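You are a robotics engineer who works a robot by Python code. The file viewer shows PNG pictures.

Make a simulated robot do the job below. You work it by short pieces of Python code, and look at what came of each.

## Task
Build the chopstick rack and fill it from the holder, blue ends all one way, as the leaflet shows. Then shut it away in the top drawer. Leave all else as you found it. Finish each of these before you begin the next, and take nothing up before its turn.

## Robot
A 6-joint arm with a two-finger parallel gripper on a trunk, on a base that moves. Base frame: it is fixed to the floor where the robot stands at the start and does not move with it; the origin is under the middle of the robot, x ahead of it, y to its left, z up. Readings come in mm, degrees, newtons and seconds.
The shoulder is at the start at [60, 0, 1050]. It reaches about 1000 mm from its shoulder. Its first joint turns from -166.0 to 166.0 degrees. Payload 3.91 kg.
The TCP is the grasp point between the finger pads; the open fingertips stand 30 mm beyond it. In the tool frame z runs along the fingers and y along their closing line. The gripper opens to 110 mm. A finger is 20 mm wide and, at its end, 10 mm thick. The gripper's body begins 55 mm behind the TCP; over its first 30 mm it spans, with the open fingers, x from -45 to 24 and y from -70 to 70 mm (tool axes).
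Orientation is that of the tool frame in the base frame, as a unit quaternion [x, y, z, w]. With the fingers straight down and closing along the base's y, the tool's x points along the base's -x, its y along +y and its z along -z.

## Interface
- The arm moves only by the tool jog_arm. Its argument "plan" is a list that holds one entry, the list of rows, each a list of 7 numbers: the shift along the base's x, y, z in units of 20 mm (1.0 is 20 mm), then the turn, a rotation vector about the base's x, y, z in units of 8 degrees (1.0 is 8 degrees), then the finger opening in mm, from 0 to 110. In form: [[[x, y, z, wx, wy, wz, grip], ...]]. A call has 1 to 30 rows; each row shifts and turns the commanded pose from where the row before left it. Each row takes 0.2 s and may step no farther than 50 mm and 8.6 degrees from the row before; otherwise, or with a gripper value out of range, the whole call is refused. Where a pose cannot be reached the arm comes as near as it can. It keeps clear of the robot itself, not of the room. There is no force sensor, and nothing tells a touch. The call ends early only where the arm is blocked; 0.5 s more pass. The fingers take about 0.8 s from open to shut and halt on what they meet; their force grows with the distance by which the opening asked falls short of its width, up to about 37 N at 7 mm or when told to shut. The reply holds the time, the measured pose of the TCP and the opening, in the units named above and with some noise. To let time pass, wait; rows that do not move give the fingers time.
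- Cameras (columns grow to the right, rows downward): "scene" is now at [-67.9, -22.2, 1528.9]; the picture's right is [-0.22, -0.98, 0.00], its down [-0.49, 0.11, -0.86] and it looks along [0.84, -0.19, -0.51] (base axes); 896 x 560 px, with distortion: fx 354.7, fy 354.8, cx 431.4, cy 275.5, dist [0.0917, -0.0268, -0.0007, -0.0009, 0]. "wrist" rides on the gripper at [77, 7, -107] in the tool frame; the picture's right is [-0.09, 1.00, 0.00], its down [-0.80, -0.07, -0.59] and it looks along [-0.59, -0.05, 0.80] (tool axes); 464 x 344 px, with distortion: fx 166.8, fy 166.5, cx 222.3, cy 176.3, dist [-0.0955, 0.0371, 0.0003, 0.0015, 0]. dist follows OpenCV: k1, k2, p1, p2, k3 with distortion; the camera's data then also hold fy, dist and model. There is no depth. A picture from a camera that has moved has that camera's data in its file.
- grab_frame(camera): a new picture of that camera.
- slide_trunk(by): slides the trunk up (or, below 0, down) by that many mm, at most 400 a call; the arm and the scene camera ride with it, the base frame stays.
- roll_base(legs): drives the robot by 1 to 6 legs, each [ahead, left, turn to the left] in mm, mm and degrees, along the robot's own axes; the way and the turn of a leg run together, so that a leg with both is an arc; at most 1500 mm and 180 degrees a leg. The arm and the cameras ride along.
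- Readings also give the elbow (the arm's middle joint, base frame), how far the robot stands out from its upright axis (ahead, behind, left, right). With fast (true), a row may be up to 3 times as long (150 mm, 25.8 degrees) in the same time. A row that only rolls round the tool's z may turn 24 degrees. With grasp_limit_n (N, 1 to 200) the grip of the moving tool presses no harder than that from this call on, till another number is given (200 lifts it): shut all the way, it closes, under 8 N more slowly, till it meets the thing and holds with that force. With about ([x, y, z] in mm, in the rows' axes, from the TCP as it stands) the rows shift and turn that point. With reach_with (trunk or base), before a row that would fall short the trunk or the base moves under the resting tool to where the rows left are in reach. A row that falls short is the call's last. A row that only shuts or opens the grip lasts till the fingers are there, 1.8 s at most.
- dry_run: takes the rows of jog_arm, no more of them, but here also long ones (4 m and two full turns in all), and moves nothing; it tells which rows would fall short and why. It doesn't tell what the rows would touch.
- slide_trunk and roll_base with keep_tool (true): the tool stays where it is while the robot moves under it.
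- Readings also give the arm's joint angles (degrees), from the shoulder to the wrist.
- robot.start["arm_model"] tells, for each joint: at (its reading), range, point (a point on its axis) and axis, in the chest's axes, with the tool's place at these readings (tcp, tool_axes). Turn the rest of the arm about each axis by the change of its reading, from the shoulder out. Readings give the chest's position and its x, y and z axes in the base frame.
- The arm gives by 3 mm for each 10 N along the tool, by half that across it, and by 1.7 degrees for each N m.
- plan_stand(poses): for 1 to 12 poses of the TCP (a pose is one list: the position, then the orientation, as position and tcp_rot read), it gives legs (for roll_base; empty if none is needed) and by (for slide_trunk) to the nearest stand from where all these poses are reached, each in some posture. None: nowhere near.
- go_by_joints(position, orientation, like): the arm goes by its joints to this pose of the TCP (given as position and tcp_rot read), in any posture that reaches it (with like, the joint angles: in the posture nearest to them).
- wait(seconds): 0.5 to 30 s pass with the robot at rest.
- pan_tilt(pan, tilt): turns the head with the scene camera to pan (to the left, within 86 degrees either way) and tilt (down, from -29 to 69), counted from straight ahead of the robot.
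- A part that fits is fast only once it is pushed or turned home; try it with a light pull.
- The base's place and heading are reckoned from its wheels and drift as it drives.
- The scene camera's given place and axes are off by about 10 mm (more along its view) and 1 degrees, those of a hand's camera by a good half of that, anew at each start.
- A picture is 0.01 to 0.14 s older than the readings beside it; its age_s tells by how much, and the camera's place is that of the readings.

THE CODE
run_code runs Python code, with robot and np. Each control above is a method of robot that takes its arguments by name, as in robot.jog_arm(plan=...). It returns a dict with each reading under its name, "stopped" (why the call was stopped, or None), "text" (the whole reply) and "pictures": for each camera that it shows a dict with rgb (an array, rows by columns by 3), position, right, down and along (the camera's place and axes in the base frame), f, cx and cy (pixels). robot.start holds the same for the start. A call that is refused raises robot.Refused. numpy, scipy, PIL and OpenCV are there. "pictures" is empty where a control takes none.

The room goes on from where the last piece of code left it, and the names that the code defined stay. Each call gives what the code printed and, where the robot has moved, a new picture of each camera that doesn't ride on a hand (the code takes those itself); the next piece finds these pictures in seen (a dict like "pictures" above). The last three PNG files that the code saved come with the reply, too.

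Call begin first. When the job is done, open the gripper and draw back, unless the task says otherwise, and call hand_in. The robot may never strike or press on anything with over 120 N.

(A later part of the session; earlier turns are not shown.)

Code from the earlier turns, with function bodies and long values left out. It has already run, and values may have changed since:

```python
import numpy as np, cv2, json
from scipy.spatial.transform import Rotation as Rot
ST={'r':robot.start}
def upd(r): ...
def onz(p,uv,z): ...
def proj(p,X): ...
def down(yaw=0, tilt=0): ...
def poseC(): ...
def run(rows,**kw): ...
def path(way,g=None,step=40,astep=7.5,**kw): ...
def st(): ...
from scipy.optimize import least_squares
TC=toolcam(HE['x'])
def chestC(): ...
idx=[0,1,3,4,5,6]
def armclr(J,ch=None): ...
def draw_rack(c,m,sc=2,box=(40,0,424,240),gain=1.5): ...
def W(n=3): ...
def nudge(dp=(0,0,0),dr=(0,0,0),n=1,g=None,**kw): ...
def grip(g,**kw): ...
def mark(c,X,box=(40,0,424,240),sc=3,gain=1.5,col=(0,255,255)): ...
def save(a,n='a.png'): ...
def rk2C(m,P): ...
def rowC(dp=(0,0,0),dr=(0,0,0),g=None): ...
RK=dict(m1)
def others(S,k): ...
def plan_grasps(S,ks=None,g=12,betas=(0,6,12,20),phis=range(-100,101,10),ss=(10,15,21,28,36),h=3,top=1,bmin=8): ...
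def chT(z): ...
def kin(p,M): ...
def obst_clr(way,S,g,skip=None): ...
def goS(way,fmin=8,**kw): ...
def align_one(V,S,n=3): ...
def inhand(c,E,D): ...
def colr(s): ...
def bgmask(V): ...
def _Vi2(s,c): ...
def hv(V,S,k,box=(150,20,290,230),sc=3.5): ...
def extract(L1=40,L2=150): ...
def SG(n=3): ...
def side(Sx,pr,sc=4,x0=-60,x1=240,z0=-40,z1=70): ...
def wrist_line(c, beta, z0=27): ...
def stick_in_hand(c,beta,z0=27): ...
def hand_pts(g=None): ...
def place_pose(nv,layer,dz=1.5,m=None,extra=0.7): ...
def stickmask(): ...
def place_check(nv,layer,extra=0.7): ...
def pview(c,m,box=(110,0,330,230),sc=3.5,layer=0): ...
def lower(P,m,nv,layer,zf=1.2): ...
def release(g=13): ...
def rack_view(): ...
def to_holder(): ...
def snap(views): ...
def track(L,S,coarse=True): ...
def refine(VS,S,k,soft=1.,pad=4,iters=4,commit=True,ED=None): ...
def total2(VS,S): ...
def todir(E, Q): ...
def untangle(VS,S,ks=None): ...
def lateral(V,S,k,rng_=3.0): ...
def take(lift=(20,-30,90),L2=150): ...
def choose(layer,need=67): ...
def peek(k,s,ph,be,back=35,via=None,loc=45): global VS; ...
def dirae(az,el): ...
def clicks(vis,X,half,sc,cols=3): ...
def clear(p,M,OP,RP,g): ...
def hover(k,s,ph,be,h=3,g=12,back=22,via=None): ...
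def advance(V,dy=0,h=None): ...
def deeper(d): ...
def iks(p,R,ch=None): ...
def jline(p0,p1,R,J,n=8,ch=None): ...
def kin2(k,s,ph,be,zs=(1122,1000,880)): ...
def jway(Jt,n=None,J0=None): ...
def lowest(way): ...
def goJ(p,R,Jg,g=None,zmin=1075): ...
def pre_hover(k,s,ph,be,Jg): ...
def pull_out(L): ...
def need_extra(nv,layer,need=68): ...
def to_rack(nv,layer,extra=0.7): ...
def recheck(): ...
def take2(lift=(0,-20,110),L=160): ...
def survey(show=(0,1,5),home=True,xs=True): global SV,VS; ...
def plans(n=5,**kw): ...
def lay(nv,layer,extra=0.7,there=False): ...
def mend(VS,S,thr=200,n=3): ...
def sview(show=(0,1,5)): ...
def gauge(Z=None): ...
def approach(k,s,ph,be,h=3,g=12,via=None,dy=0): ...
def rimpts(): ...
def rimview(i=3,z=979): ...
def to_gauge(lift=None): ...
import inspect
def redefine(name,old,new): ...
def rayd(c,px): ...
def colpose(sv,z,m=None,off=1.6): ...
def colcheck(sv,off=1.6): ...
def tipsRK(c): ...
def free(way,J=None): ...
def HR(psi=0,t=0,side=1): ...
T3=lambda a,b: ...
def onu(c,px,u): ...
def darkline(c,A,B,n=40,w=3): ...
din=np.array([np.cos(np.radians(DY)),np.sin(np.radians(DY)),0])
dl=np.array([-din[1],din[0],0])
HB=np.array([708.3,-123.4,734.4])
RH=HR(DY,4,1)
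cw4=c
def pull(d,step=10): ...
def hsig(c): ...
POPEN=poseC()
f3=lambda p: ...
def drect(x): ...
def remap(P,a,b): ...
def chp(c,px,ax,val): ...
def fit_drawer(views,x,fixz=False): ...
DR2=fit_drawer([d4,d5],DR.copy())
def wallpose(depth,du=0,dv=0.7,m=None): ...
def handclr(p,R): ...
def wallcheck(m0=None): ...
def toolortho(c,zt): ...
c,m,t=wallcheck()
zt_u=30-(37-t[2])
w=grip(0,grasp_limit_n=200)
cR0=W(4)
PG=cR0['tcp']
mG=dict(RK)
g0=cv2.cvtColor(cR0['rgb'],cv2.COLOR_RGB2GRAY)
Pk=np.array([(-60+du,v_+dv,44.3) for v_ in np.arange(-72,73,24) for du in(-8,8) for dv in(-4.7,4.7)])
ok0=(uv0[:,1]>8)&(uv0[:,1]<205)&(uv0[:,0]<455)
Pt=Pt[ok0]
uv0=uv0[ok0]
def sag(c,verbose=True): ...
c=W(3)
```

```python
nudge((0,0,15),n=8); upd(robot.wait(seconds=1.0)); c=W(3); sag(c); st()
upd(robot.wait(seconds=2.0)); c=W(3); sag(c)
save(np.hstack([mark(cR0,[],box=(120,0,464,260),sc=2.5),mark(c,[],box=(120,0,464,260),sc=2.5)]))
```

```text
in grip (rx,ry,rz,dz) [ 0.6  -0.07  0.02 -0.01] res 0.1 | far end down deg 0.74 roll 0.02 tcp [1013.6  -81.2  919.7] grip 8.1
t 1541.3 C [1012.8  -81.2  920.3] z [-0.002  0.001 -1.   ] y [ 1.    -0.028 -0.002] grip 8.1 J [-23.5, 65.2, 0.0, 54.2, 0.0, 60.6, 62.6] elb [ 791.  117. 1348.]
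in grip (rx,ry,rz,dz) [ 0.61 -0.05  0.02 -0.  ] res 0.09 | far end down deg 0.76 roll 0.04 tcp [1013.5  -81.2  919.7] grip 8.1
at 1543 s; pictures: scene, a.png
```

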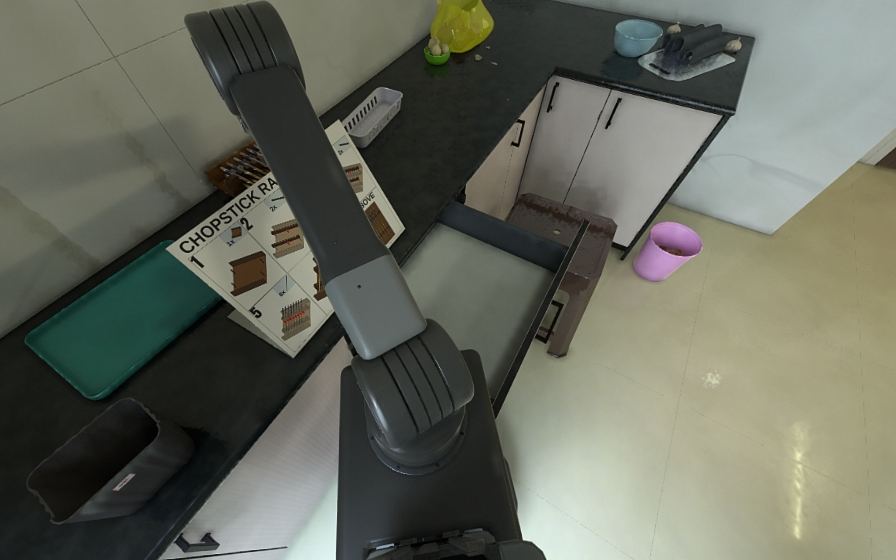

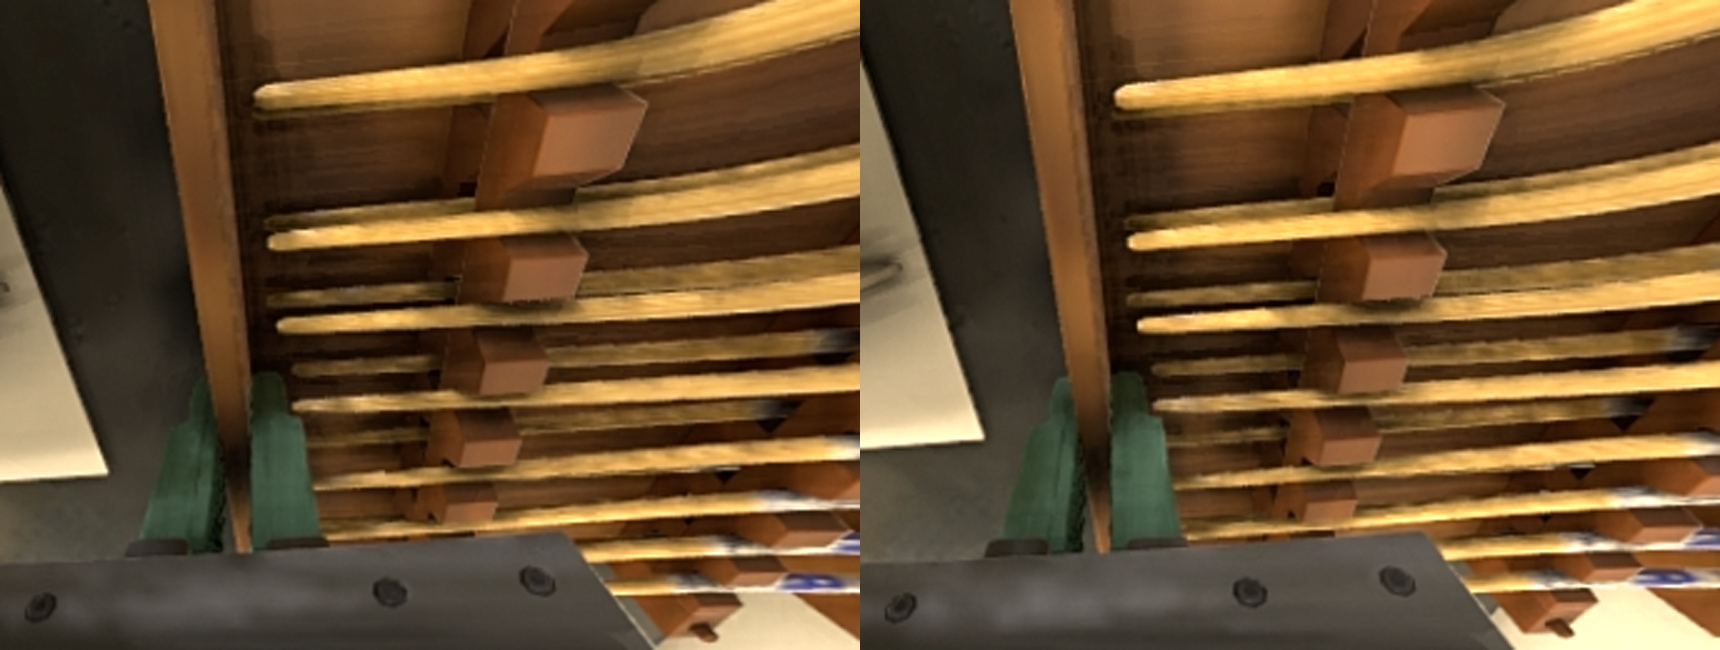

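```python
def smooth(p1,R1,n=None,vmax=14,amax=2.2):
    p0,Rr=poseC(); p1=np.array(p1,float); d=p1-p0; rv=np.degrees((R1*Rr.inv()).as_rotvec())
    n=n or int(np.clip(np.ceil(1.57*max(np.linalg.norm(d)/vmax,np.linalg.norm(rv)/amax)),4,30))
    w=np.diff((1-np.cos(np.pi*np.arange(n+1)/n))/2)
    r=run([rowC(d*k,rv*k) for k in w]); upd(robot.wait(seconds=0.5)); p,R=poseC()
    print('n',n,'at',p.round(1),'err',(p-p1).round(1),'J',np.array(ST['r']['joint angles'])[idx].round(0),r['stopped']); assert not r['stopped']
def lev(yaw): return down(yaw)*Rot.from_rotvec(np.radians([-0.6,0,0]))
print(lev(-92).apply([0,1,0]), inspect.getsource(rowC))
free([((1003,-75,1050),lev(-91.7)),((1000,-70,1215),lev(-91.7)),((850,-135,1215),lev(-62)),((690,-200,1215),lev(-32)),((528.5,-254,1190),lev(-1.6)),((528.5,-254,681),lev(-1.6))])
smooth((1003,-75,1050),lev(-91.7),n=24); sag(W(2))
smooth((1000,-70,1215),lev(-91.7),n=26); c=W(3); sag(c); save(mark(c,[],box=(0,0,464,260),sc=2.5))
```

```text
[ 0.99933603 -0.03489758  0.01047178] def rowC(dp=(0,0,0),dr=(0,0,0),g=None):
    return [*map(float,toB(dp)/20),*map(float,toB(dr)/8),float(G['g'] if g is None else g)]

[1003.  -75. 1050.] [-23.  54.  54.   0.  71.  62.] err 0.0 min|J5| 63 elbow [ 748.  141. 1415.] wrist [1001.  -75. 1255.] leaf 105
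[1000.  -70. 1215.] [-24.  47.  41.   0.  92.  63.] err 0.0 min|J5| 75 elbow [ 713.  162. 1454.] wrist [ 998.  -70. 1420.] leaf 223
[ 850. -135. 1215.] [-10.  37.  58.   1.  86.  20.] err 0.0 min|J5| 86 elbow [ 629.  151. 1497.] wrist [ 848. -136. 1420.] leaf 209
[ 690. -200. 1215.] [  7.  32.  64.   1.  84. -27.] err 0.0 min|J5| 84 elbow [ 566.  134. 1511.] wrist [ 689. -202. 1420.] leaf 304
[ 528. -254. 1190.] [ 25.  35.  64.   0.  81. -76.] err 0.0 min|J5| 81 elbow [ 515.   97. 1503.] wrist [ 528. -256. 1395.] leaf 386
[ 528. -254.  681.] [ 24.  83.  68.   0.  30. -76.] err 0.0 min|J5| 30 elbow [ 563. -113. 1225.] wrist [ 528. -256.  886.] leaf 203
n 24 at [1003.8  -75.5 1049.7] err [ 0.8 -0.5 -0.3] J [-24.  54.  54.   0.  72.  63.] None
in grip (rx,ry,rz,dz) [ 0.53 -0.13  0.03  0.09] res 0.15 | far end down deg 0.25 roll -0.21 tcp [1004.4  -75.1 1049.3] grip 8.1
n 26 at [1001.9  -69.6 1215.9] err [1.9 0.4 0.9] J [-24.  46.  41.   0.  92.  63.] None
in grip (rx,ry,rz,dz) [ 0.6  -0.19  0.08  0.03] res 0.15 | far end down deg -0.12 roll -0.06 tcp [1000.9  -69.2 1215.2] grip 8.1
at 1554 s; pictures: scene, a.png
```

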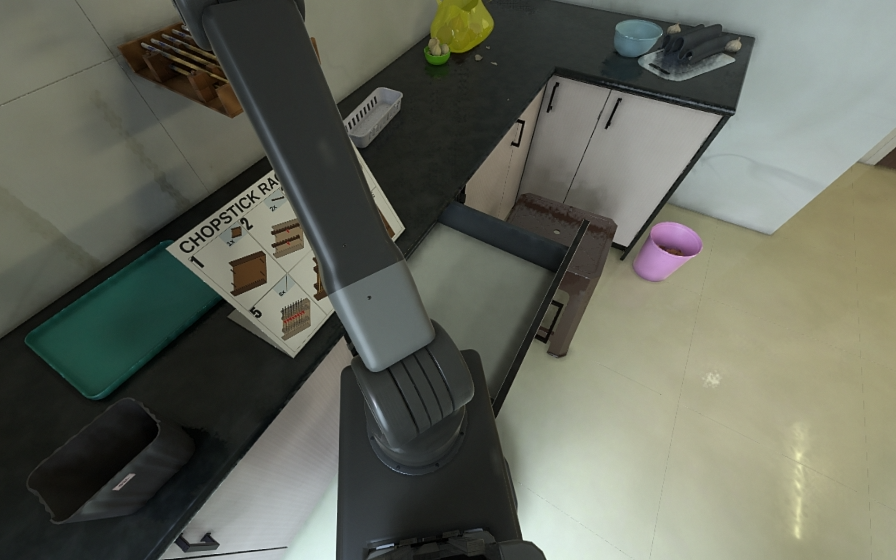

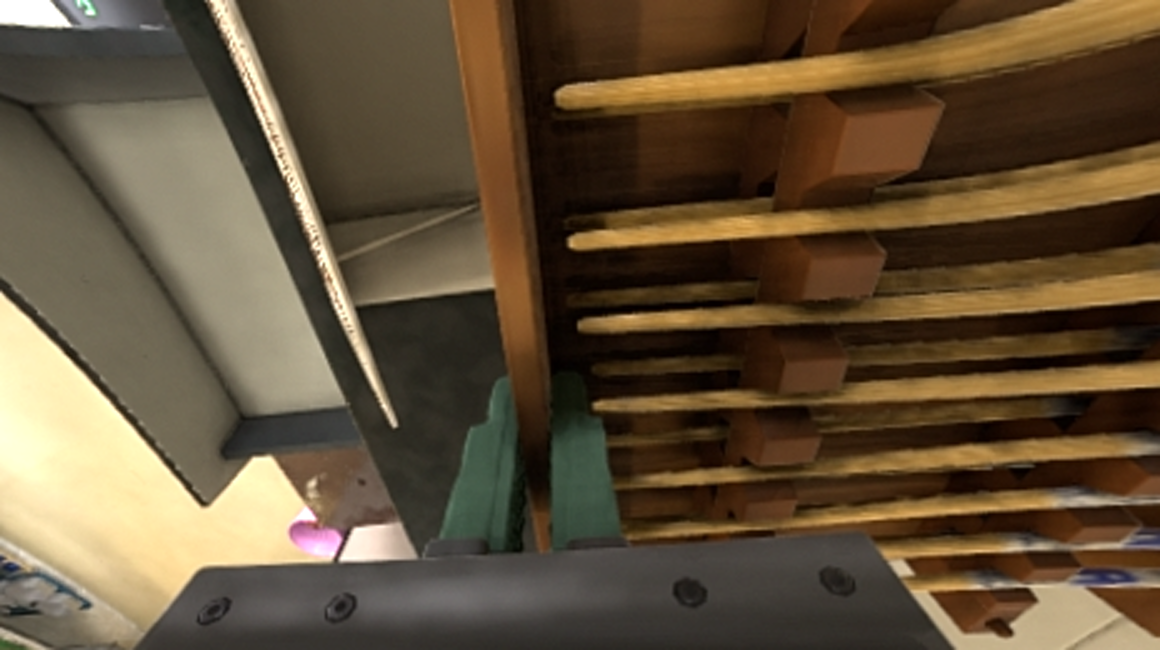

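```python
for p_,yw in (((850,-135,1215),-62),((690,-200,1215),-32),((528.5,-254,1195),-1.6)):
    smooth(p_,lev(yw),n=26); c=W(2); x_,_=sag(c); assert np.abs(x_[:3]).max()<2
save(mark(c,[],box=(0,0,464,260),sc=2.5))
```

```text
n 26 at [ 848.3 -135.3 1214.6] err [-1.7 -0.3 -0.4] J [-10.  36.  58.   1.  85.  19.] None
in grip (rx,ry,rz,dz) [ 0.31 -0.54 -0.   -0.1 ] res 0.46 | far end down deg -0.66 roll -0.57 tcp [ 848.1 -135.9 1214.7] grip 8.1
n 26 at [ 690.2 -199.2 1213.7] err [ 0.2  0.8 -1.3] J [  6.  32.  64.   0.  84. -28.] None
in grip (rx,ry,rz,dz) [ 1.53 -0.03 -0.09 -0.95] res 0.9 | far end down deg 0.96 roll -0.01 tcp [ 690.2 -199.  1213.4] grip 8.1
n 26 at [ 527.5 -253.4 1197.4] err [-1.   0.6  2.4] J [ 24.  34.  64.   0.  82. -75.] None
in grip (rx,ry,rz,dz) [ 1.64  1.13 -0.24 -0.17] res 0.68 | far end down deg 0.82 roll 0.92 tcp [ 527.1 -254.  1197.1] grip 8.1
at 1574 s; pictures: scene, a.png
```

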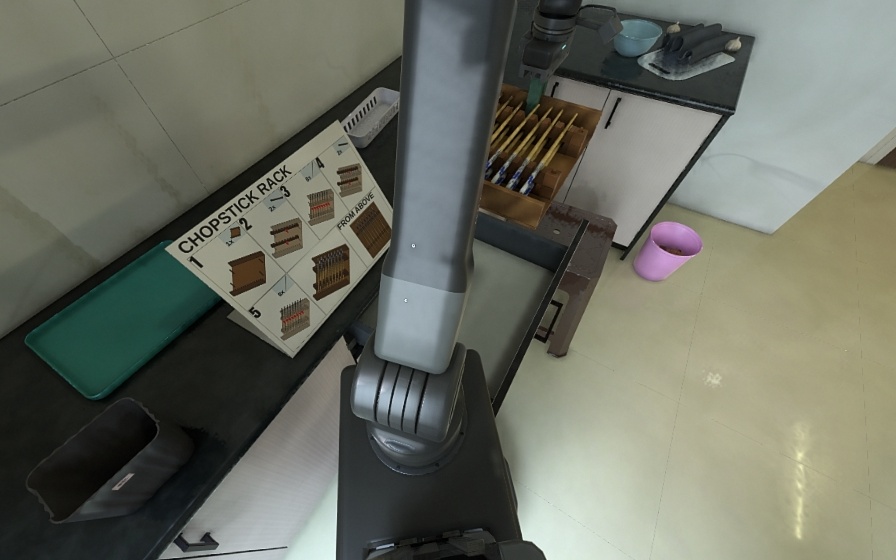

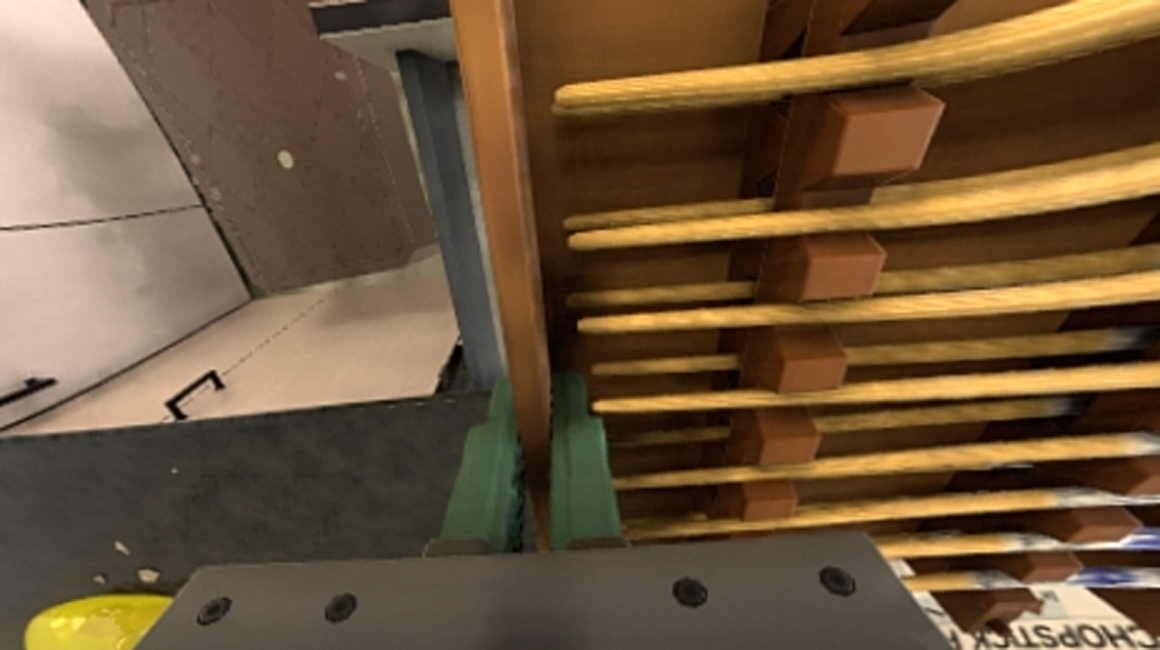

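```python
print('counter edge',[onz(c,np.array(q)/2.5,851).round(0) for q in((0,435),(250,412),(490,393))])
smooth((528.5,-254,1050),lev(-1.6),n=24); smooth((528.5,-254,915),lev(-1.6),n=24); c=W(3); sag(c)
p,R=c['tcp']; corners=R.apply([(x,y,43) for x in(122,-122) for y in(-4,266)])+p; print(corners.round(0))
cS=SG(); X=np.vstack([corners,corners*[1,1,0]+[0,0,811],corners*[1,1,0]+[0,0,638.5]])
save(mark(cS,X,box=(330,130,630,430),sc=3,gain=1.6),'b.png'); save(mark(c,np.vstack([np.linspace(A,B,12) for A,B in drect(DR2)]),box=(0,0,464,260),sc=2.5))
```

```text
counter edge [array([[  674., -1008.,   851.]]), array([[ 684., -661.,  851.]]), array([[ 700., -343.,  851.]])]
n 24 at [ 530.7 -254.3 1048.5] err [ 2.2 -0.3 -1.5] J [ 24.  43.  75.   0.  62. -75.] None
n 24 at [ 527.3 -254.   914.2] err [-1.2 -0.  -0.8] J [ 24.  56.  78.   0.  47. -76.] None
in grip (rx,ry,rz,dz) [ 2.43 -0.28 -0.03 -2.12] res 0.77 | far end down deg 1.74 roll -0.14 tcp [ 527.  -254.2  914.3] grip 8.1
[[ 405. -254.  872.]
 [ 412.   16.  875.]
 [ 649. -261.  871.]
 [ 656.    9.  874.]]
at 1585 s; pictures: scene, b.png, a.png
```

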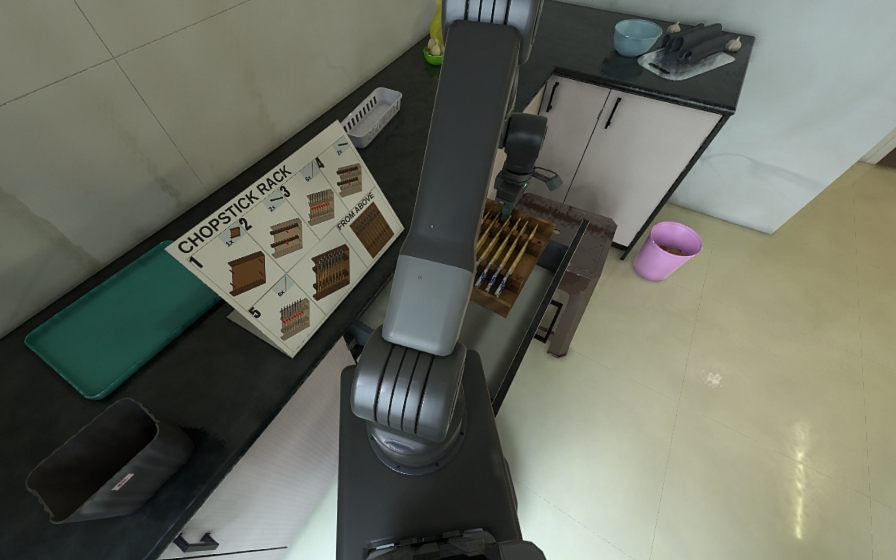

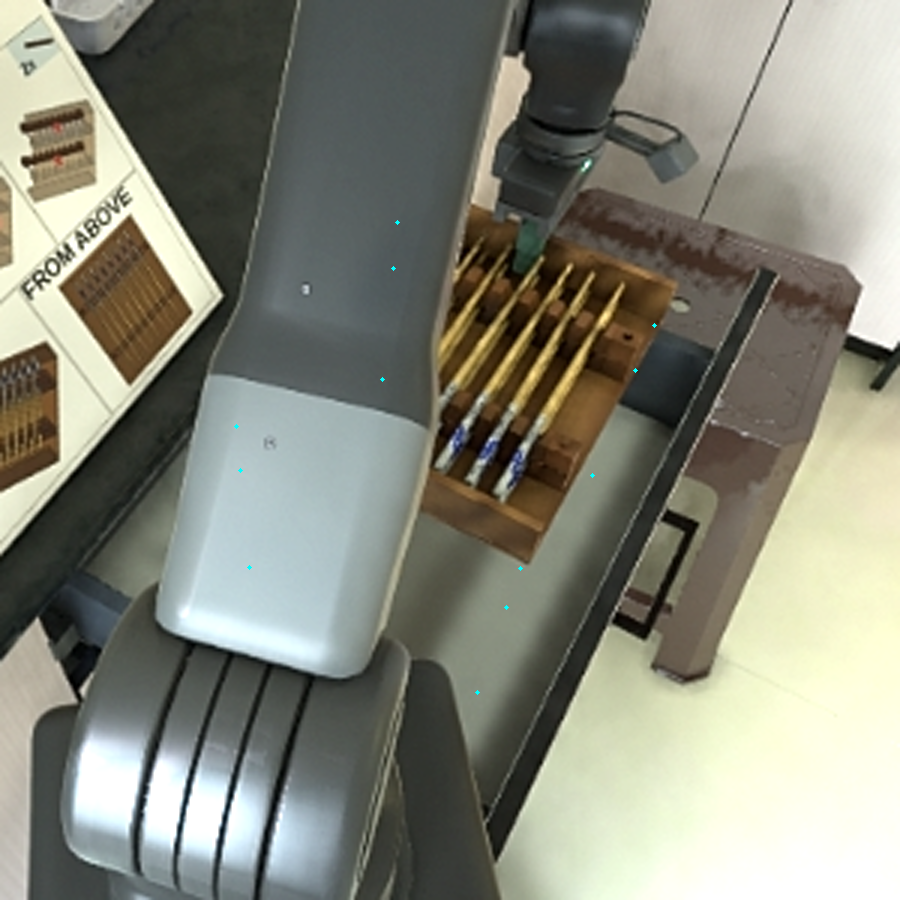

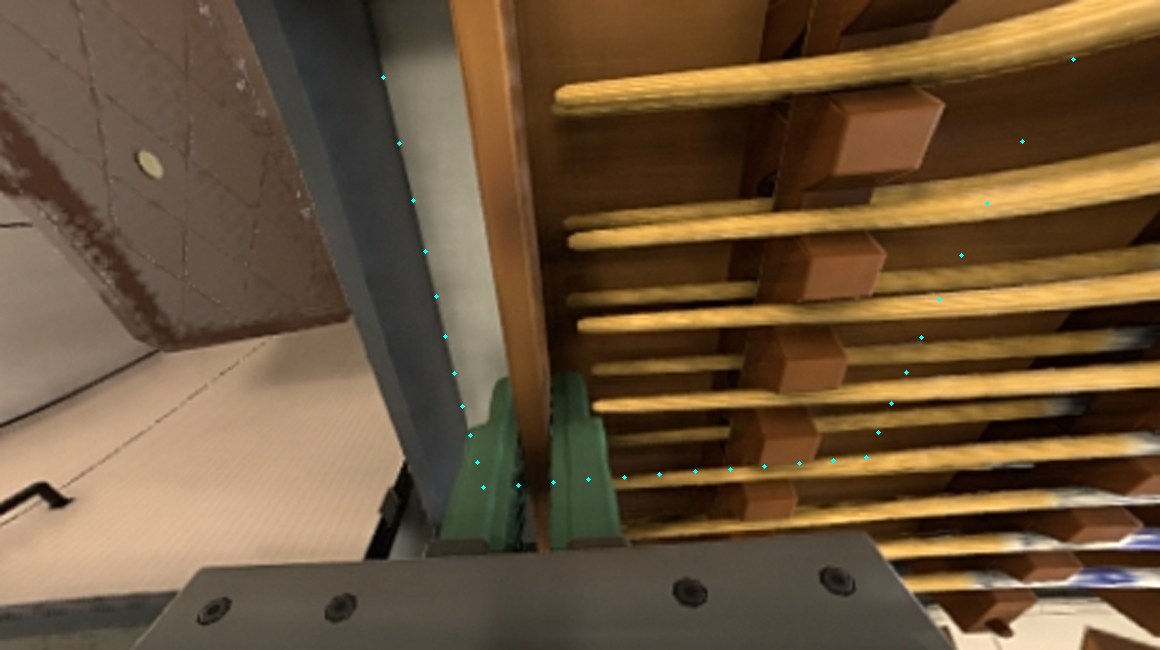

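```python
smooth((529.5,-254,790),lev(-1.6),n=24)
smooth((531,-254,695),lev(-1.6),n=22); c=W(4); sag(c); st()
g0_old=g0; g0=cv2.cvtColor(c['rgb'],cv2.COLOR_RGB2GRAY); cD0=c
save(mark(c,np.vstack([np.linspace(A,B,12) for A,B in drect(DR2)]),box=(0,0,464,260),sc=2.5))
```

```text
n 24 at [ 529.4 -254.1  788.9] err [-0.1 -0.1 -1.1] J [ 24.  69.  76.   1.  35. -76.] None
n 22 at [ 530.8 -254.9  696.3] err [-0.2 -0.9  1.3] J [ 24.  81.  70.   0.  30. -75.] None
in grip (rx,ry,rz,dz) [ 2.21 -0.71  0.09 -2.31] res 0.68 | far end down deg 1.47 roll -0.5 tcp [ 530.8 -254.7  695.9] grip 8.1
t 1596.3 C [ 530.8 -254.9  696.3] z [-0.003  0.014 -1.   ] y [0.025 1.    0.014] grip 8.1 J [24.0, 80.7, 0.0, 69.6, 0.0, 30.3, -75.1] elb [ 563. -107. 1241.]
at 1596 s; pictures: scene, a.png
```

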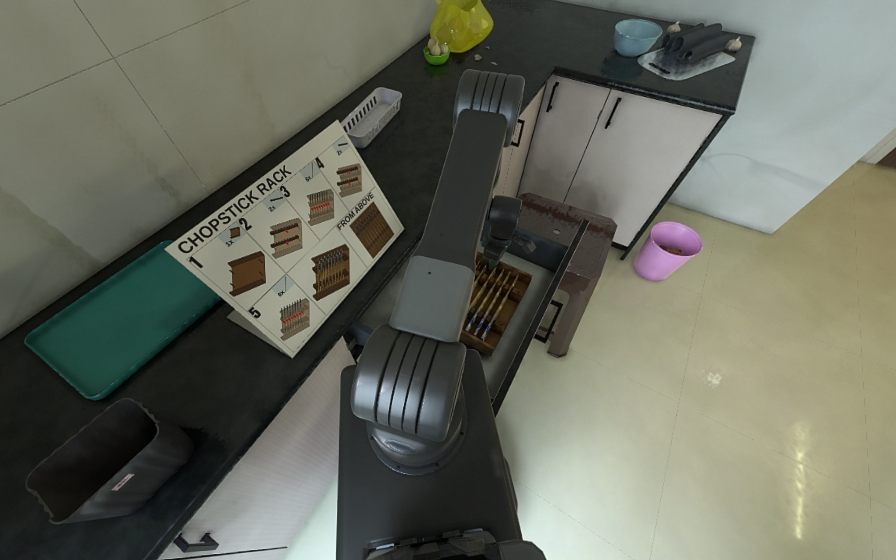

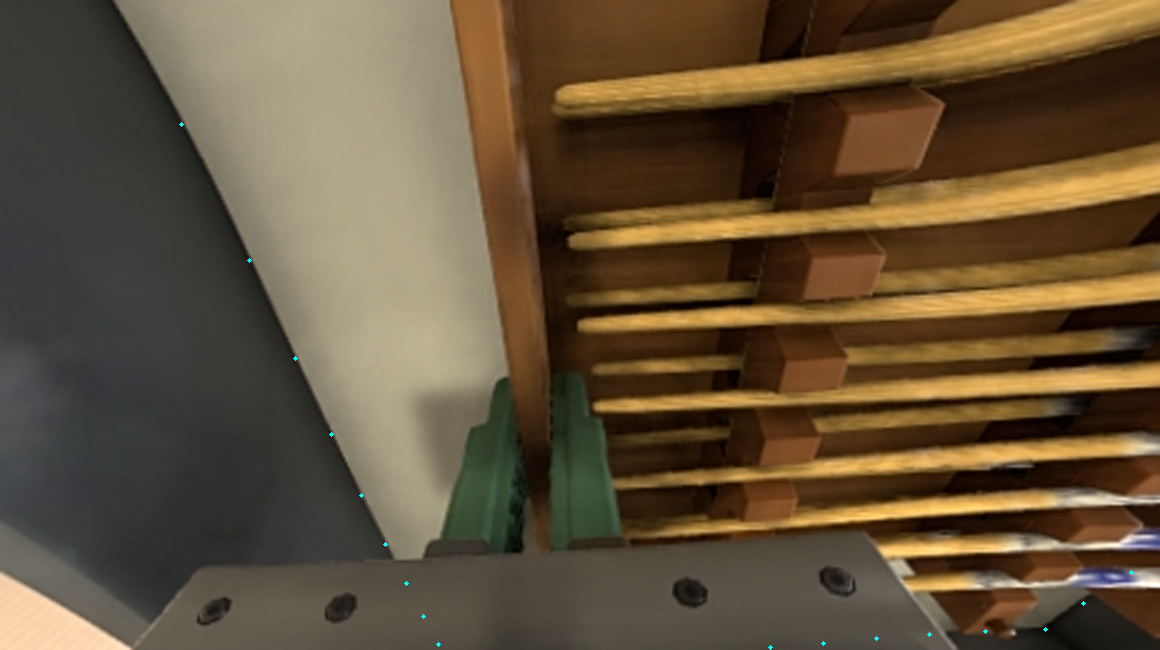

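```python
nudge((0,0,-5),(-0.5,0,0),n=4); upd(robot.wait(seconds=0.5)); zc=poseC()[0][2]
for i in range(6):
    c=W(2); x_,_=sag(c); p,R=c['tcp']; print('   cmd',round(zc,1),'hand tilt',round(np.degrees(np.arcsin(R.apply([0,1,0])[2])),2))
    if ST['r']['grip_width']<7.85 or p[2]-zc>2.5 or zc<679: break
    nudge((0,0,-3),n=3); upd(robot.wait(seconds=0.7)); zc-=3
save(mark(c,[],box=(0,0,464,260),sc=2.5))
```

```text
in grip (rx,ry,rz,dz) [-0.04 -0.08  0.03  0.01] res 0.05 | far end down deg -0.27 roll 0.18 tcp [ 530.5 -252.6  691.5] grip 8.1
   cmd 691.5 hand tilt 0.23
in grip (rx,ry,rz,dz) [-0.05 -0.08  0.03  0.02] res 0.05 | far end down deg -0.27 roll 0.12 tcp [ 530.6 -253.9  688.1] grip 8.1
   cmd 688.5 hand tilt 0.22
in grip (rx,ry,rz,dz) [-0.09 -0.14  0.06  0.05] res 0.08 | far end down deg -0.31 roll 0.1 tcp [ 531.3 -253.4  685.3] grip 8.1
   cmd 685.5 hand tilt 0.22
in grip (rx,ry,rz,dz) [-0.05 -0.12  0.05  0.03] res 0.07 | far end down deg -0.3 roll 0.12 tcp [ 532.  -253.1  682.1] grip 8.1
   cmd 682.5 hand tilt 0.25
in grip (rx,ry,rz,dz) [-0.22 -0.42  0.1   0.07] res 0.1 | far end down deg -0.66 roll -0.23 tcp [ 530.6 -254.1  679.9] grip 8.1
   cmd 679.5 hand tilt 0.44
in grip (rx,ry,rz,dz) [-0.18 -0.47  0.1   0.07] res 0.08 | far end down deg -0.65 roll -0.29 tcp [ 530.7 -254.2  679.1] grip 8.1
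   cmd 676.5 hand tilt 0.47
at 1606 s; pictures: scene, a.png
```

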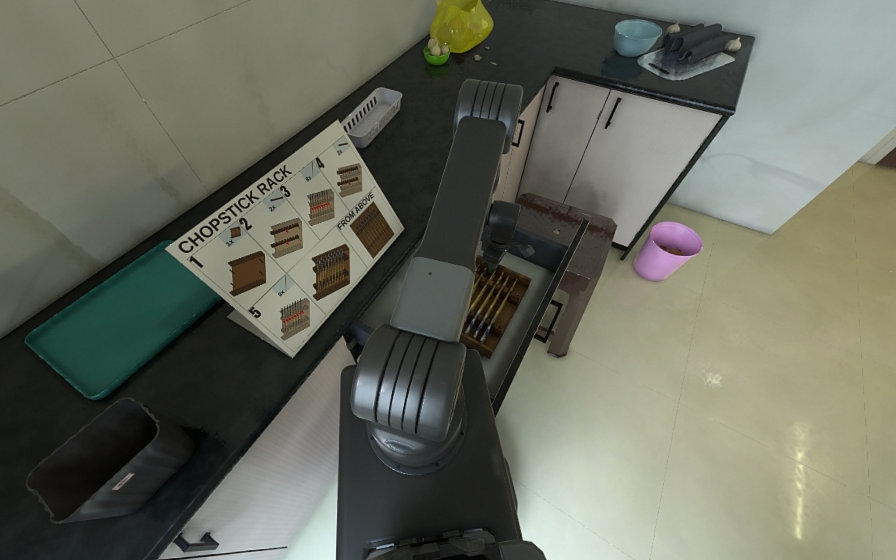

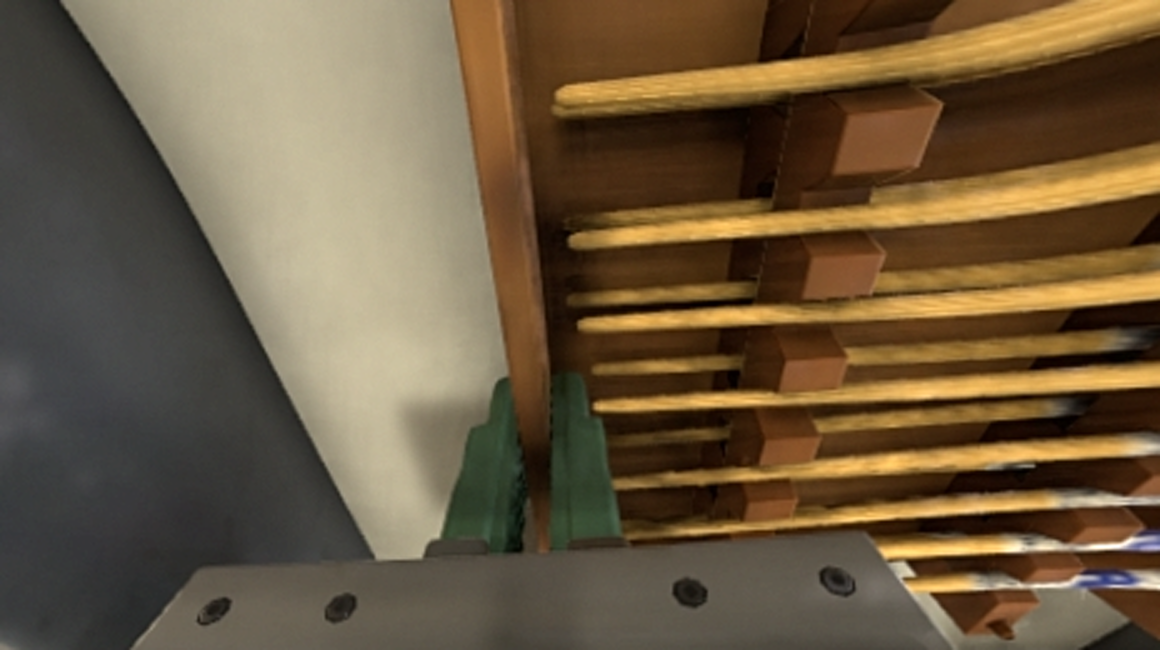

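```python
nudge((0,0,1.0),n=2); grip(12.5); upd(robot.wait(seconds=0.5)); st(); c=W(4)
save(np.hstack([toolortho(c,0.3),toolortho(c,22.3)]),'b.png'); save(mark(c,[],box=(0,0,464,260),sc=2.5))
```

```text
t 1609.3 C [ 529.8 -253.9  677.2] z [ 0.002  0.002 -1.   ] y [0.033 0.999 0.002] grip 12.9 J [24.1, 83.0, 0.0, 68.2, 0.2, 28.7, -75.1] elb [ 563. -111. 1224.]
at 1609 s; pictures: scene, b.png, a.png
```

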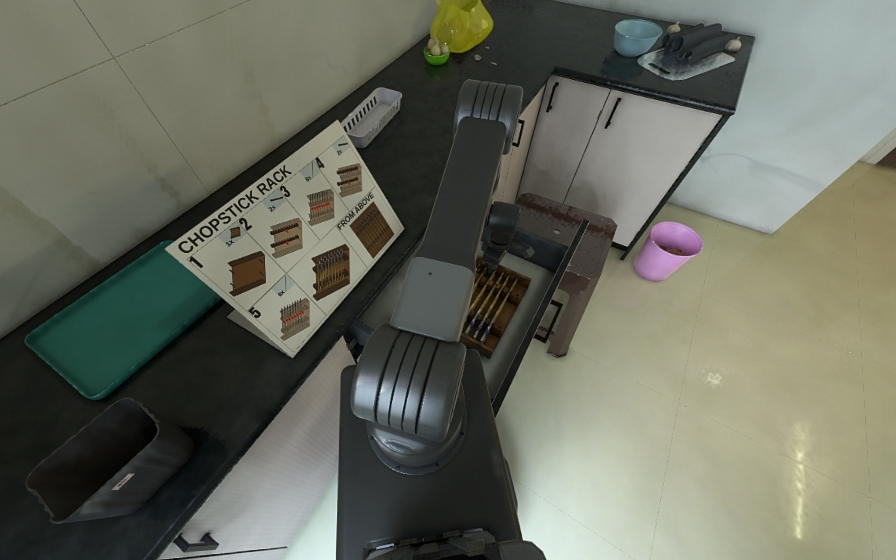

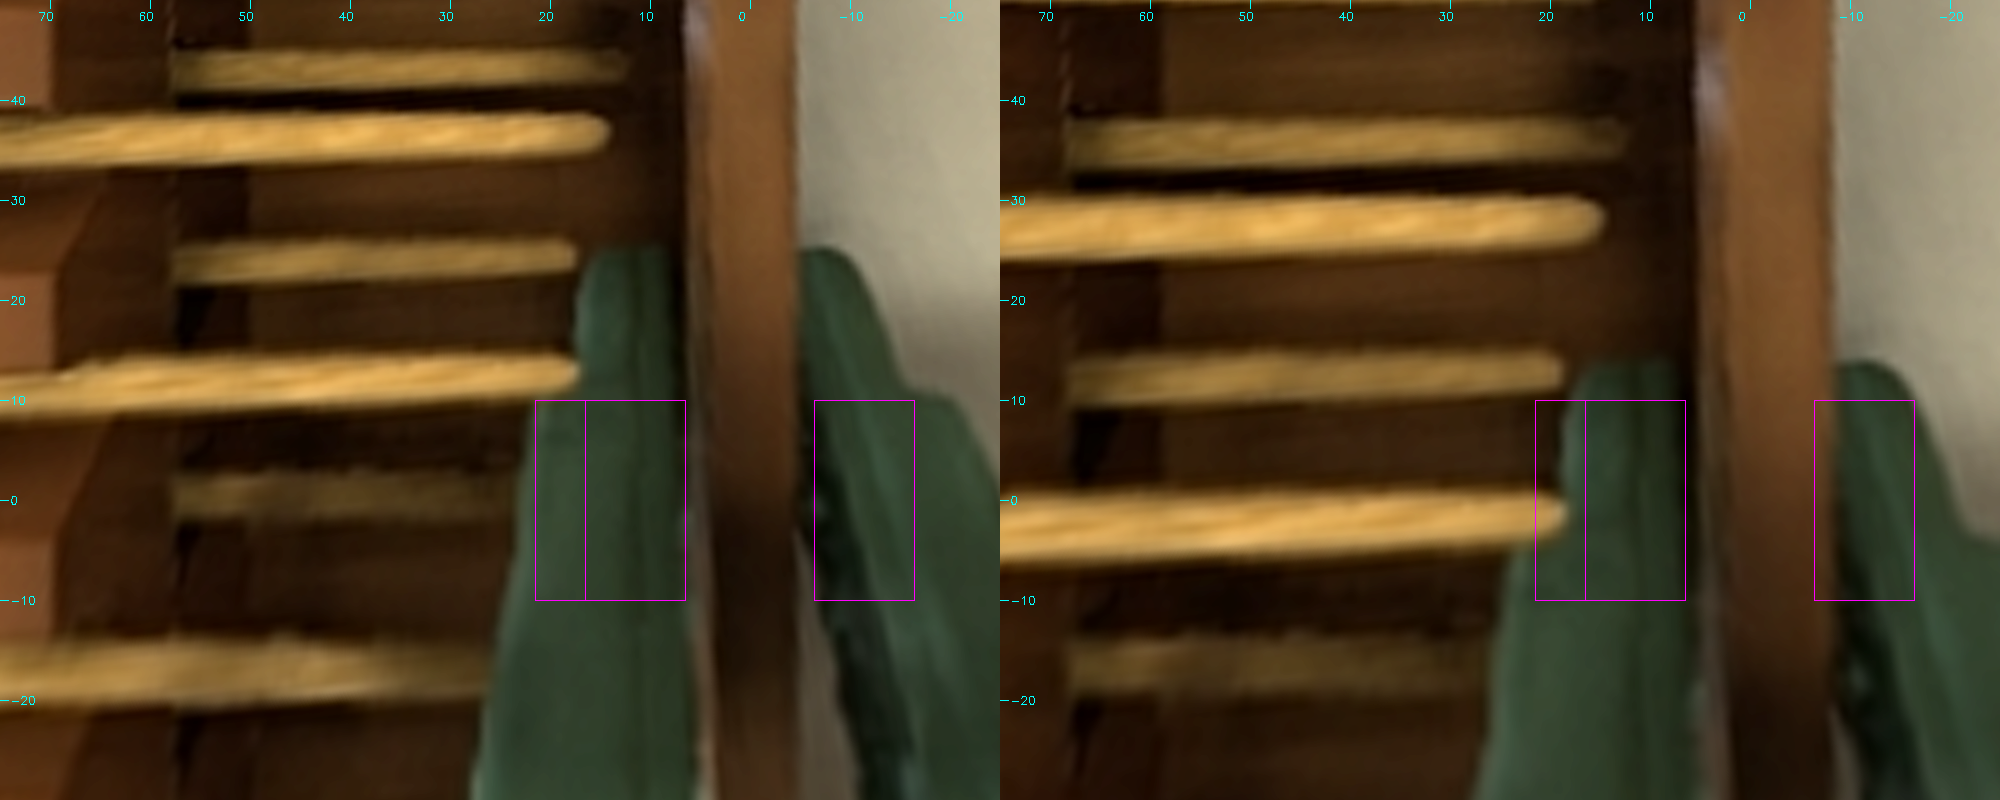

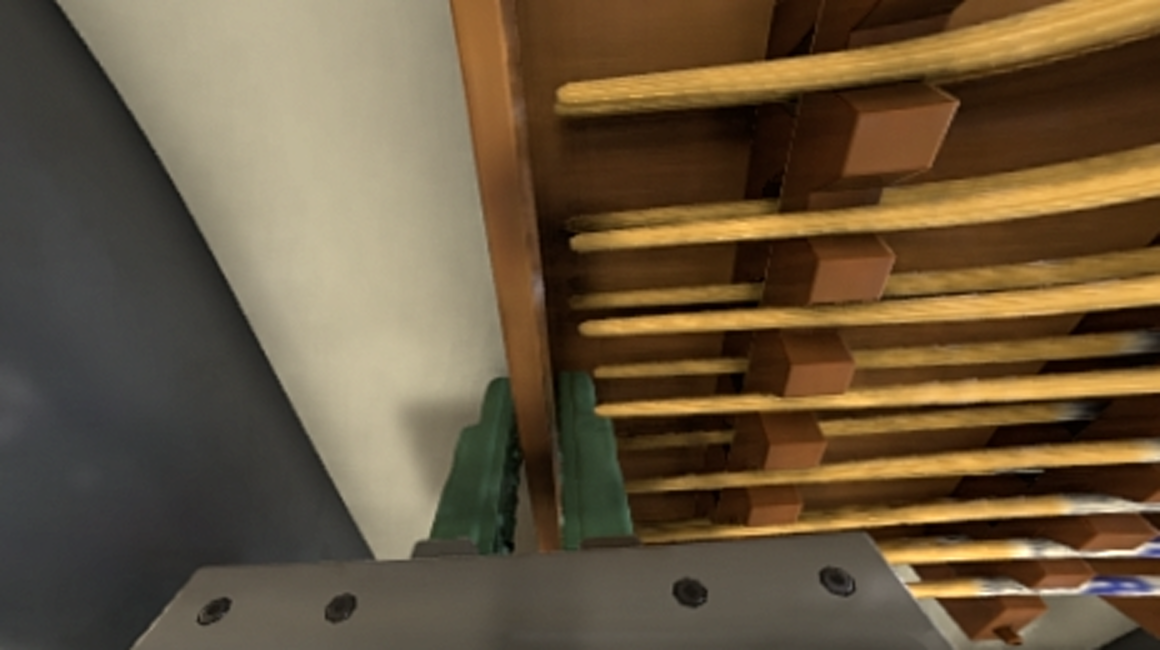

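```python
nudge((0,0,24),n=8); nudge((0,0,46),n=7); upd(robot.wait(seconds=0.5)); c1=W(2)
path([((530,-254,830),down(-1.6)),((535,-160,870),down(-91.6))],g=110); upd(robot.wait(seconds=0.5)); c2=W(4); st()
path([((540,-125,830),down(-1.6))]); upd(robot.wait(seconds=0.5)); c3=W(4)
save(mark(c2,[],box=(80,0,400,230),sc=4,gain=1.4),'a.png'); save(mark(c3,[],box=(60,0,420,230),sc=4,gain=1.4),'b.png')
```

```text
t 1617.8 C [ 534.9 -161.7  870. ] z [-0.003  0.005 -1.   ] y [ 1.    -0.028 -0.003] grip 109.5 J [20.9, 54.5, 0.0, 95.2, -0.1, 30.6, 18.2] elb [ 558.  -10. 1411.]
at 1621 s; pictures: scene, a.png, b.png
```

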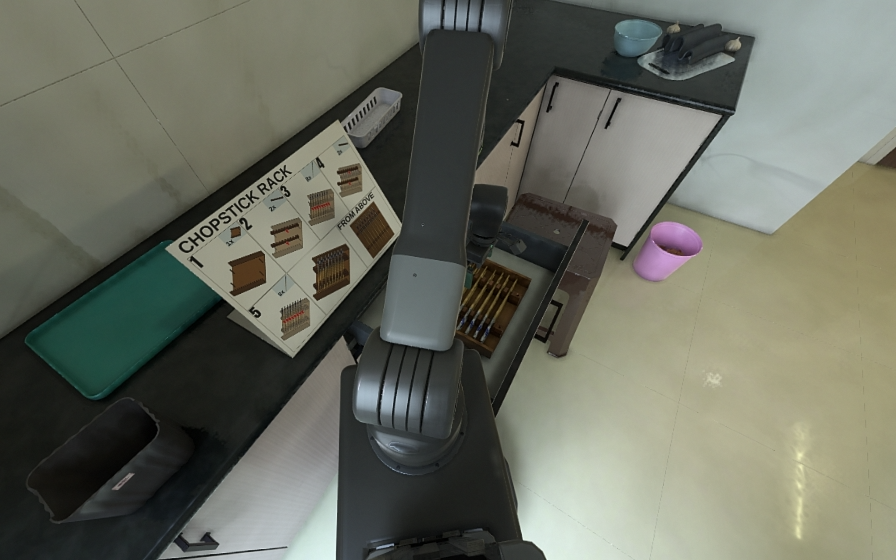

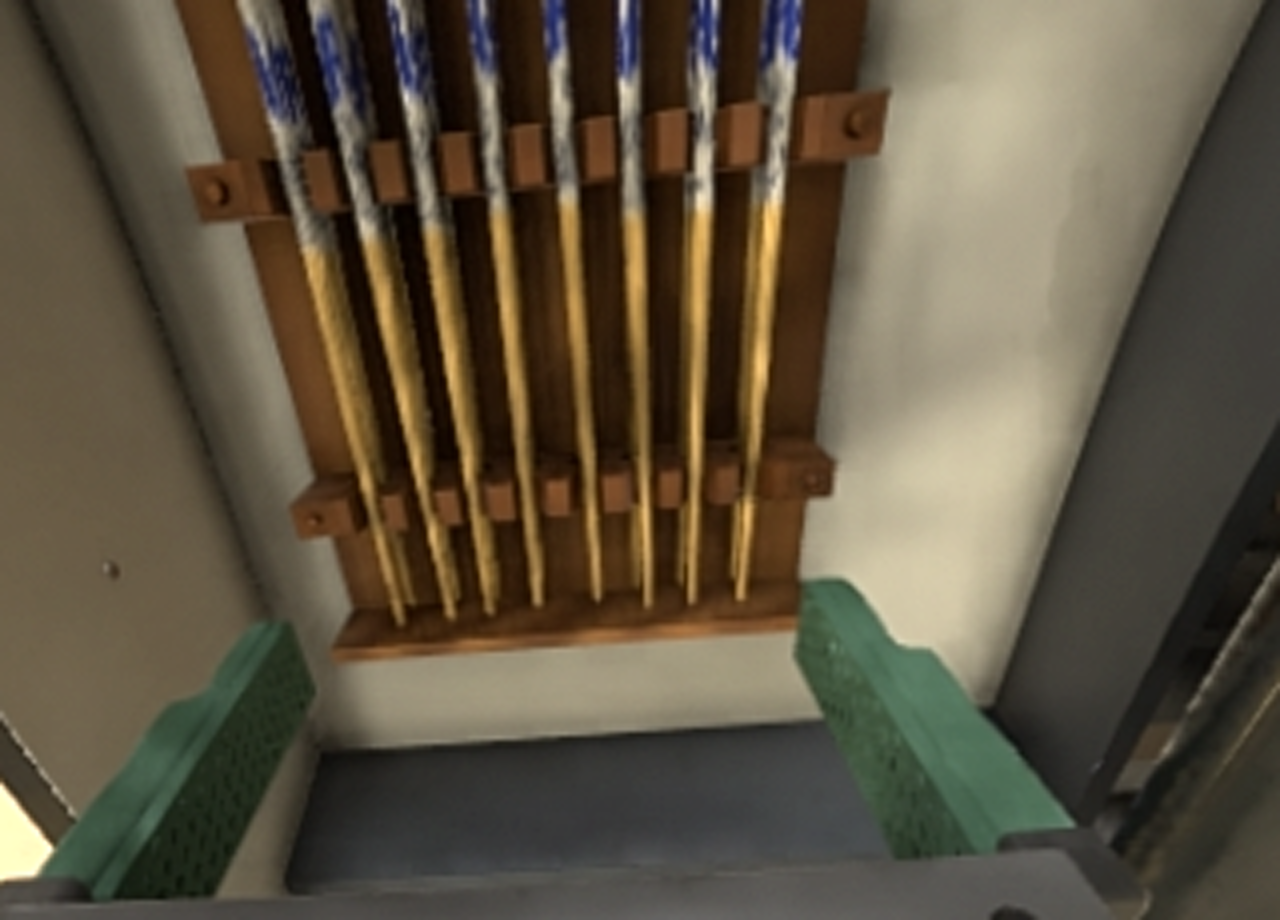

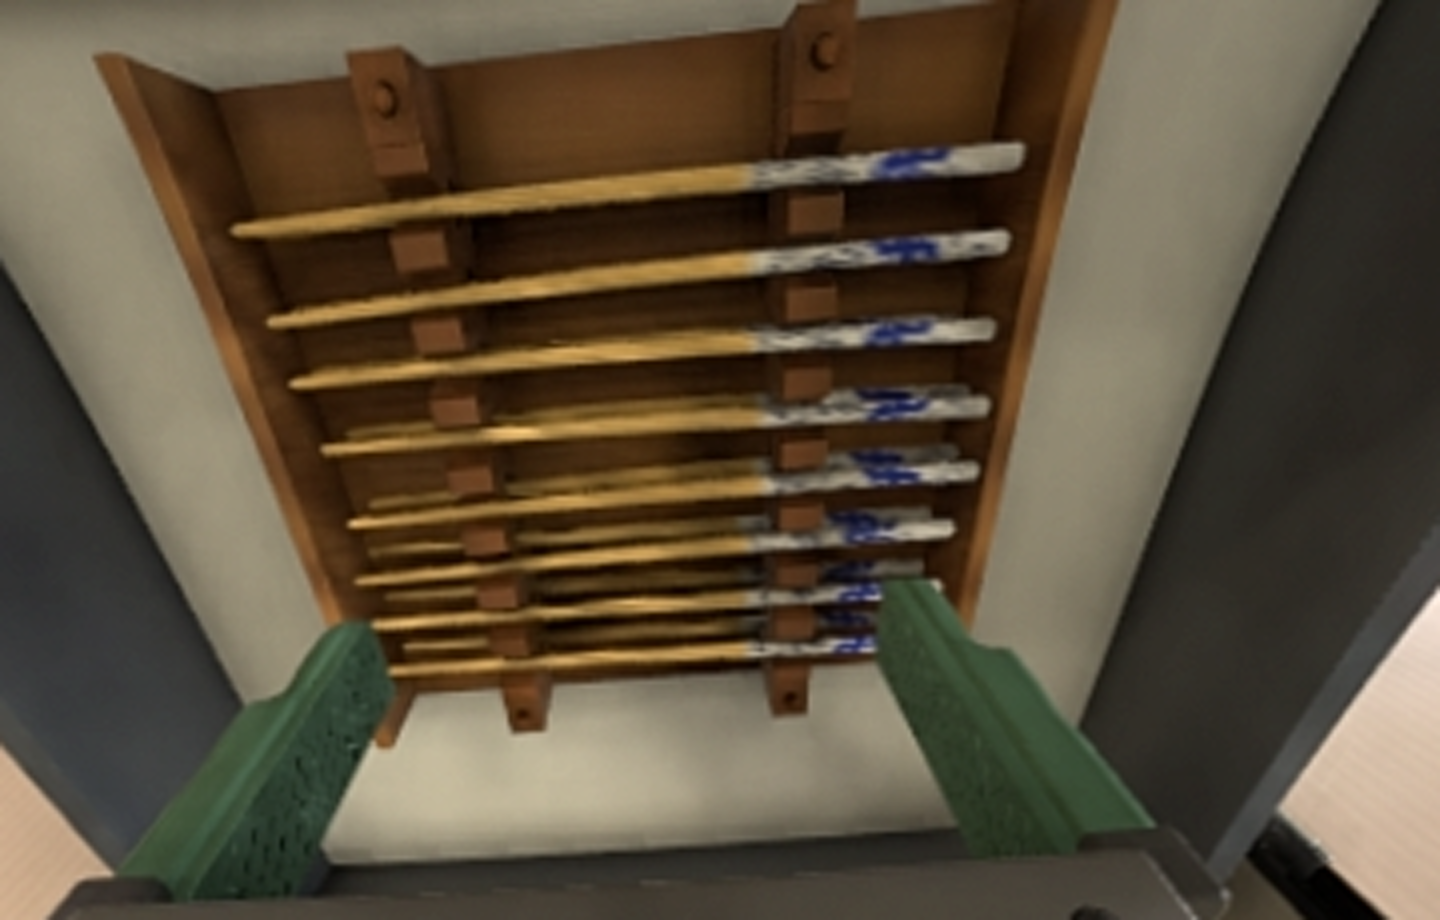

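```python
path([((540,-160,1020),down(-91.6))],g=40)
cp,cR=chestC(); d=cR.inv().apply(dl*135); d2_=cR.inv().apply(-din*113)
r=upd(robot.roll_base(legs=[[float(d[0]),float(d[1]),0],[float(d2_[0]),float(d2_[1]),0]])); print(r['stopped'], chestC()[0], chestC()[1].as_rotvec()*57.3); st()
pre=POPEN[0]-din*48
way=[((380,-110,980),down(-90,0)),((pre[0],pre[1],900),RH),(pre+[0,0,1],RH)]
free(way); path(way[:2]); path(way[2:],step=20); upd(robot.wait(seconds=0.5)); st()
HB2=HB-din*395.2; c=W(4); X=[HB2+dl*s_+[0,0,dz] for s_ in(-63,0,63) for dz in(-5,5)]
save(np.hstack([mark(c,X,box=(100,0,364,260),sc=3,gain=1.3),mark(cw4,[HB+dl*s_+[0,0,dz] for s_ in(-63,0,63) for dz in(-5,5)],box=(100,0,364,260),sc=3,gain=1.3)]))
```

```text
None [ 320.87046172  480.48774885 1122.7       ] [  0.06678834   0.02811137 -52.77940805]
t 1626.9 C [ 429.4  -22.3 1021.3] z [-0.003  0.003 -1.   ] y [ 1.    -0.031 -0.003] grip 39.6 J [20.2, 36.3, 0.0, 94.1, -0.1, 49.7, 18.9] elb [ 420.  229. 1501.]
[ 380. -110.  980.] [28. 48. 80. -0. 52.  9.] err 0.0 min|J5| 50 elbow [ 403.  150. 1447.] wrist [ 380. -110. 1185.] leaf 433
[ 254. -113.  900.] [ 65.  82.  48.  69. 107. -44.] err 0.0 min|J5| 54 elbow [ 163.   62. 1232.] wrist [  50. -108.  914.] leaf 501
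[ 254. -113.  737.] [ 65. 103.  29.  69. 106. -46.] err 0.0 min|J5| 106 elbow [ 158.   51. 1075.] wrist [  50. -108.  751.] leaf 501
t 1634.0 C [ 254.3 -113.2  733. ] z [ 0.998 -0.024 -0.062] y [ 0.062 -0.006  0.998] grip 39.6 J [64.5, 103.2, 0.0, 28.9, 69.2, 106.3, -45.9] elb [ 163.   52. 1073.]
at 1634 s; pictures: scene, a.png
```

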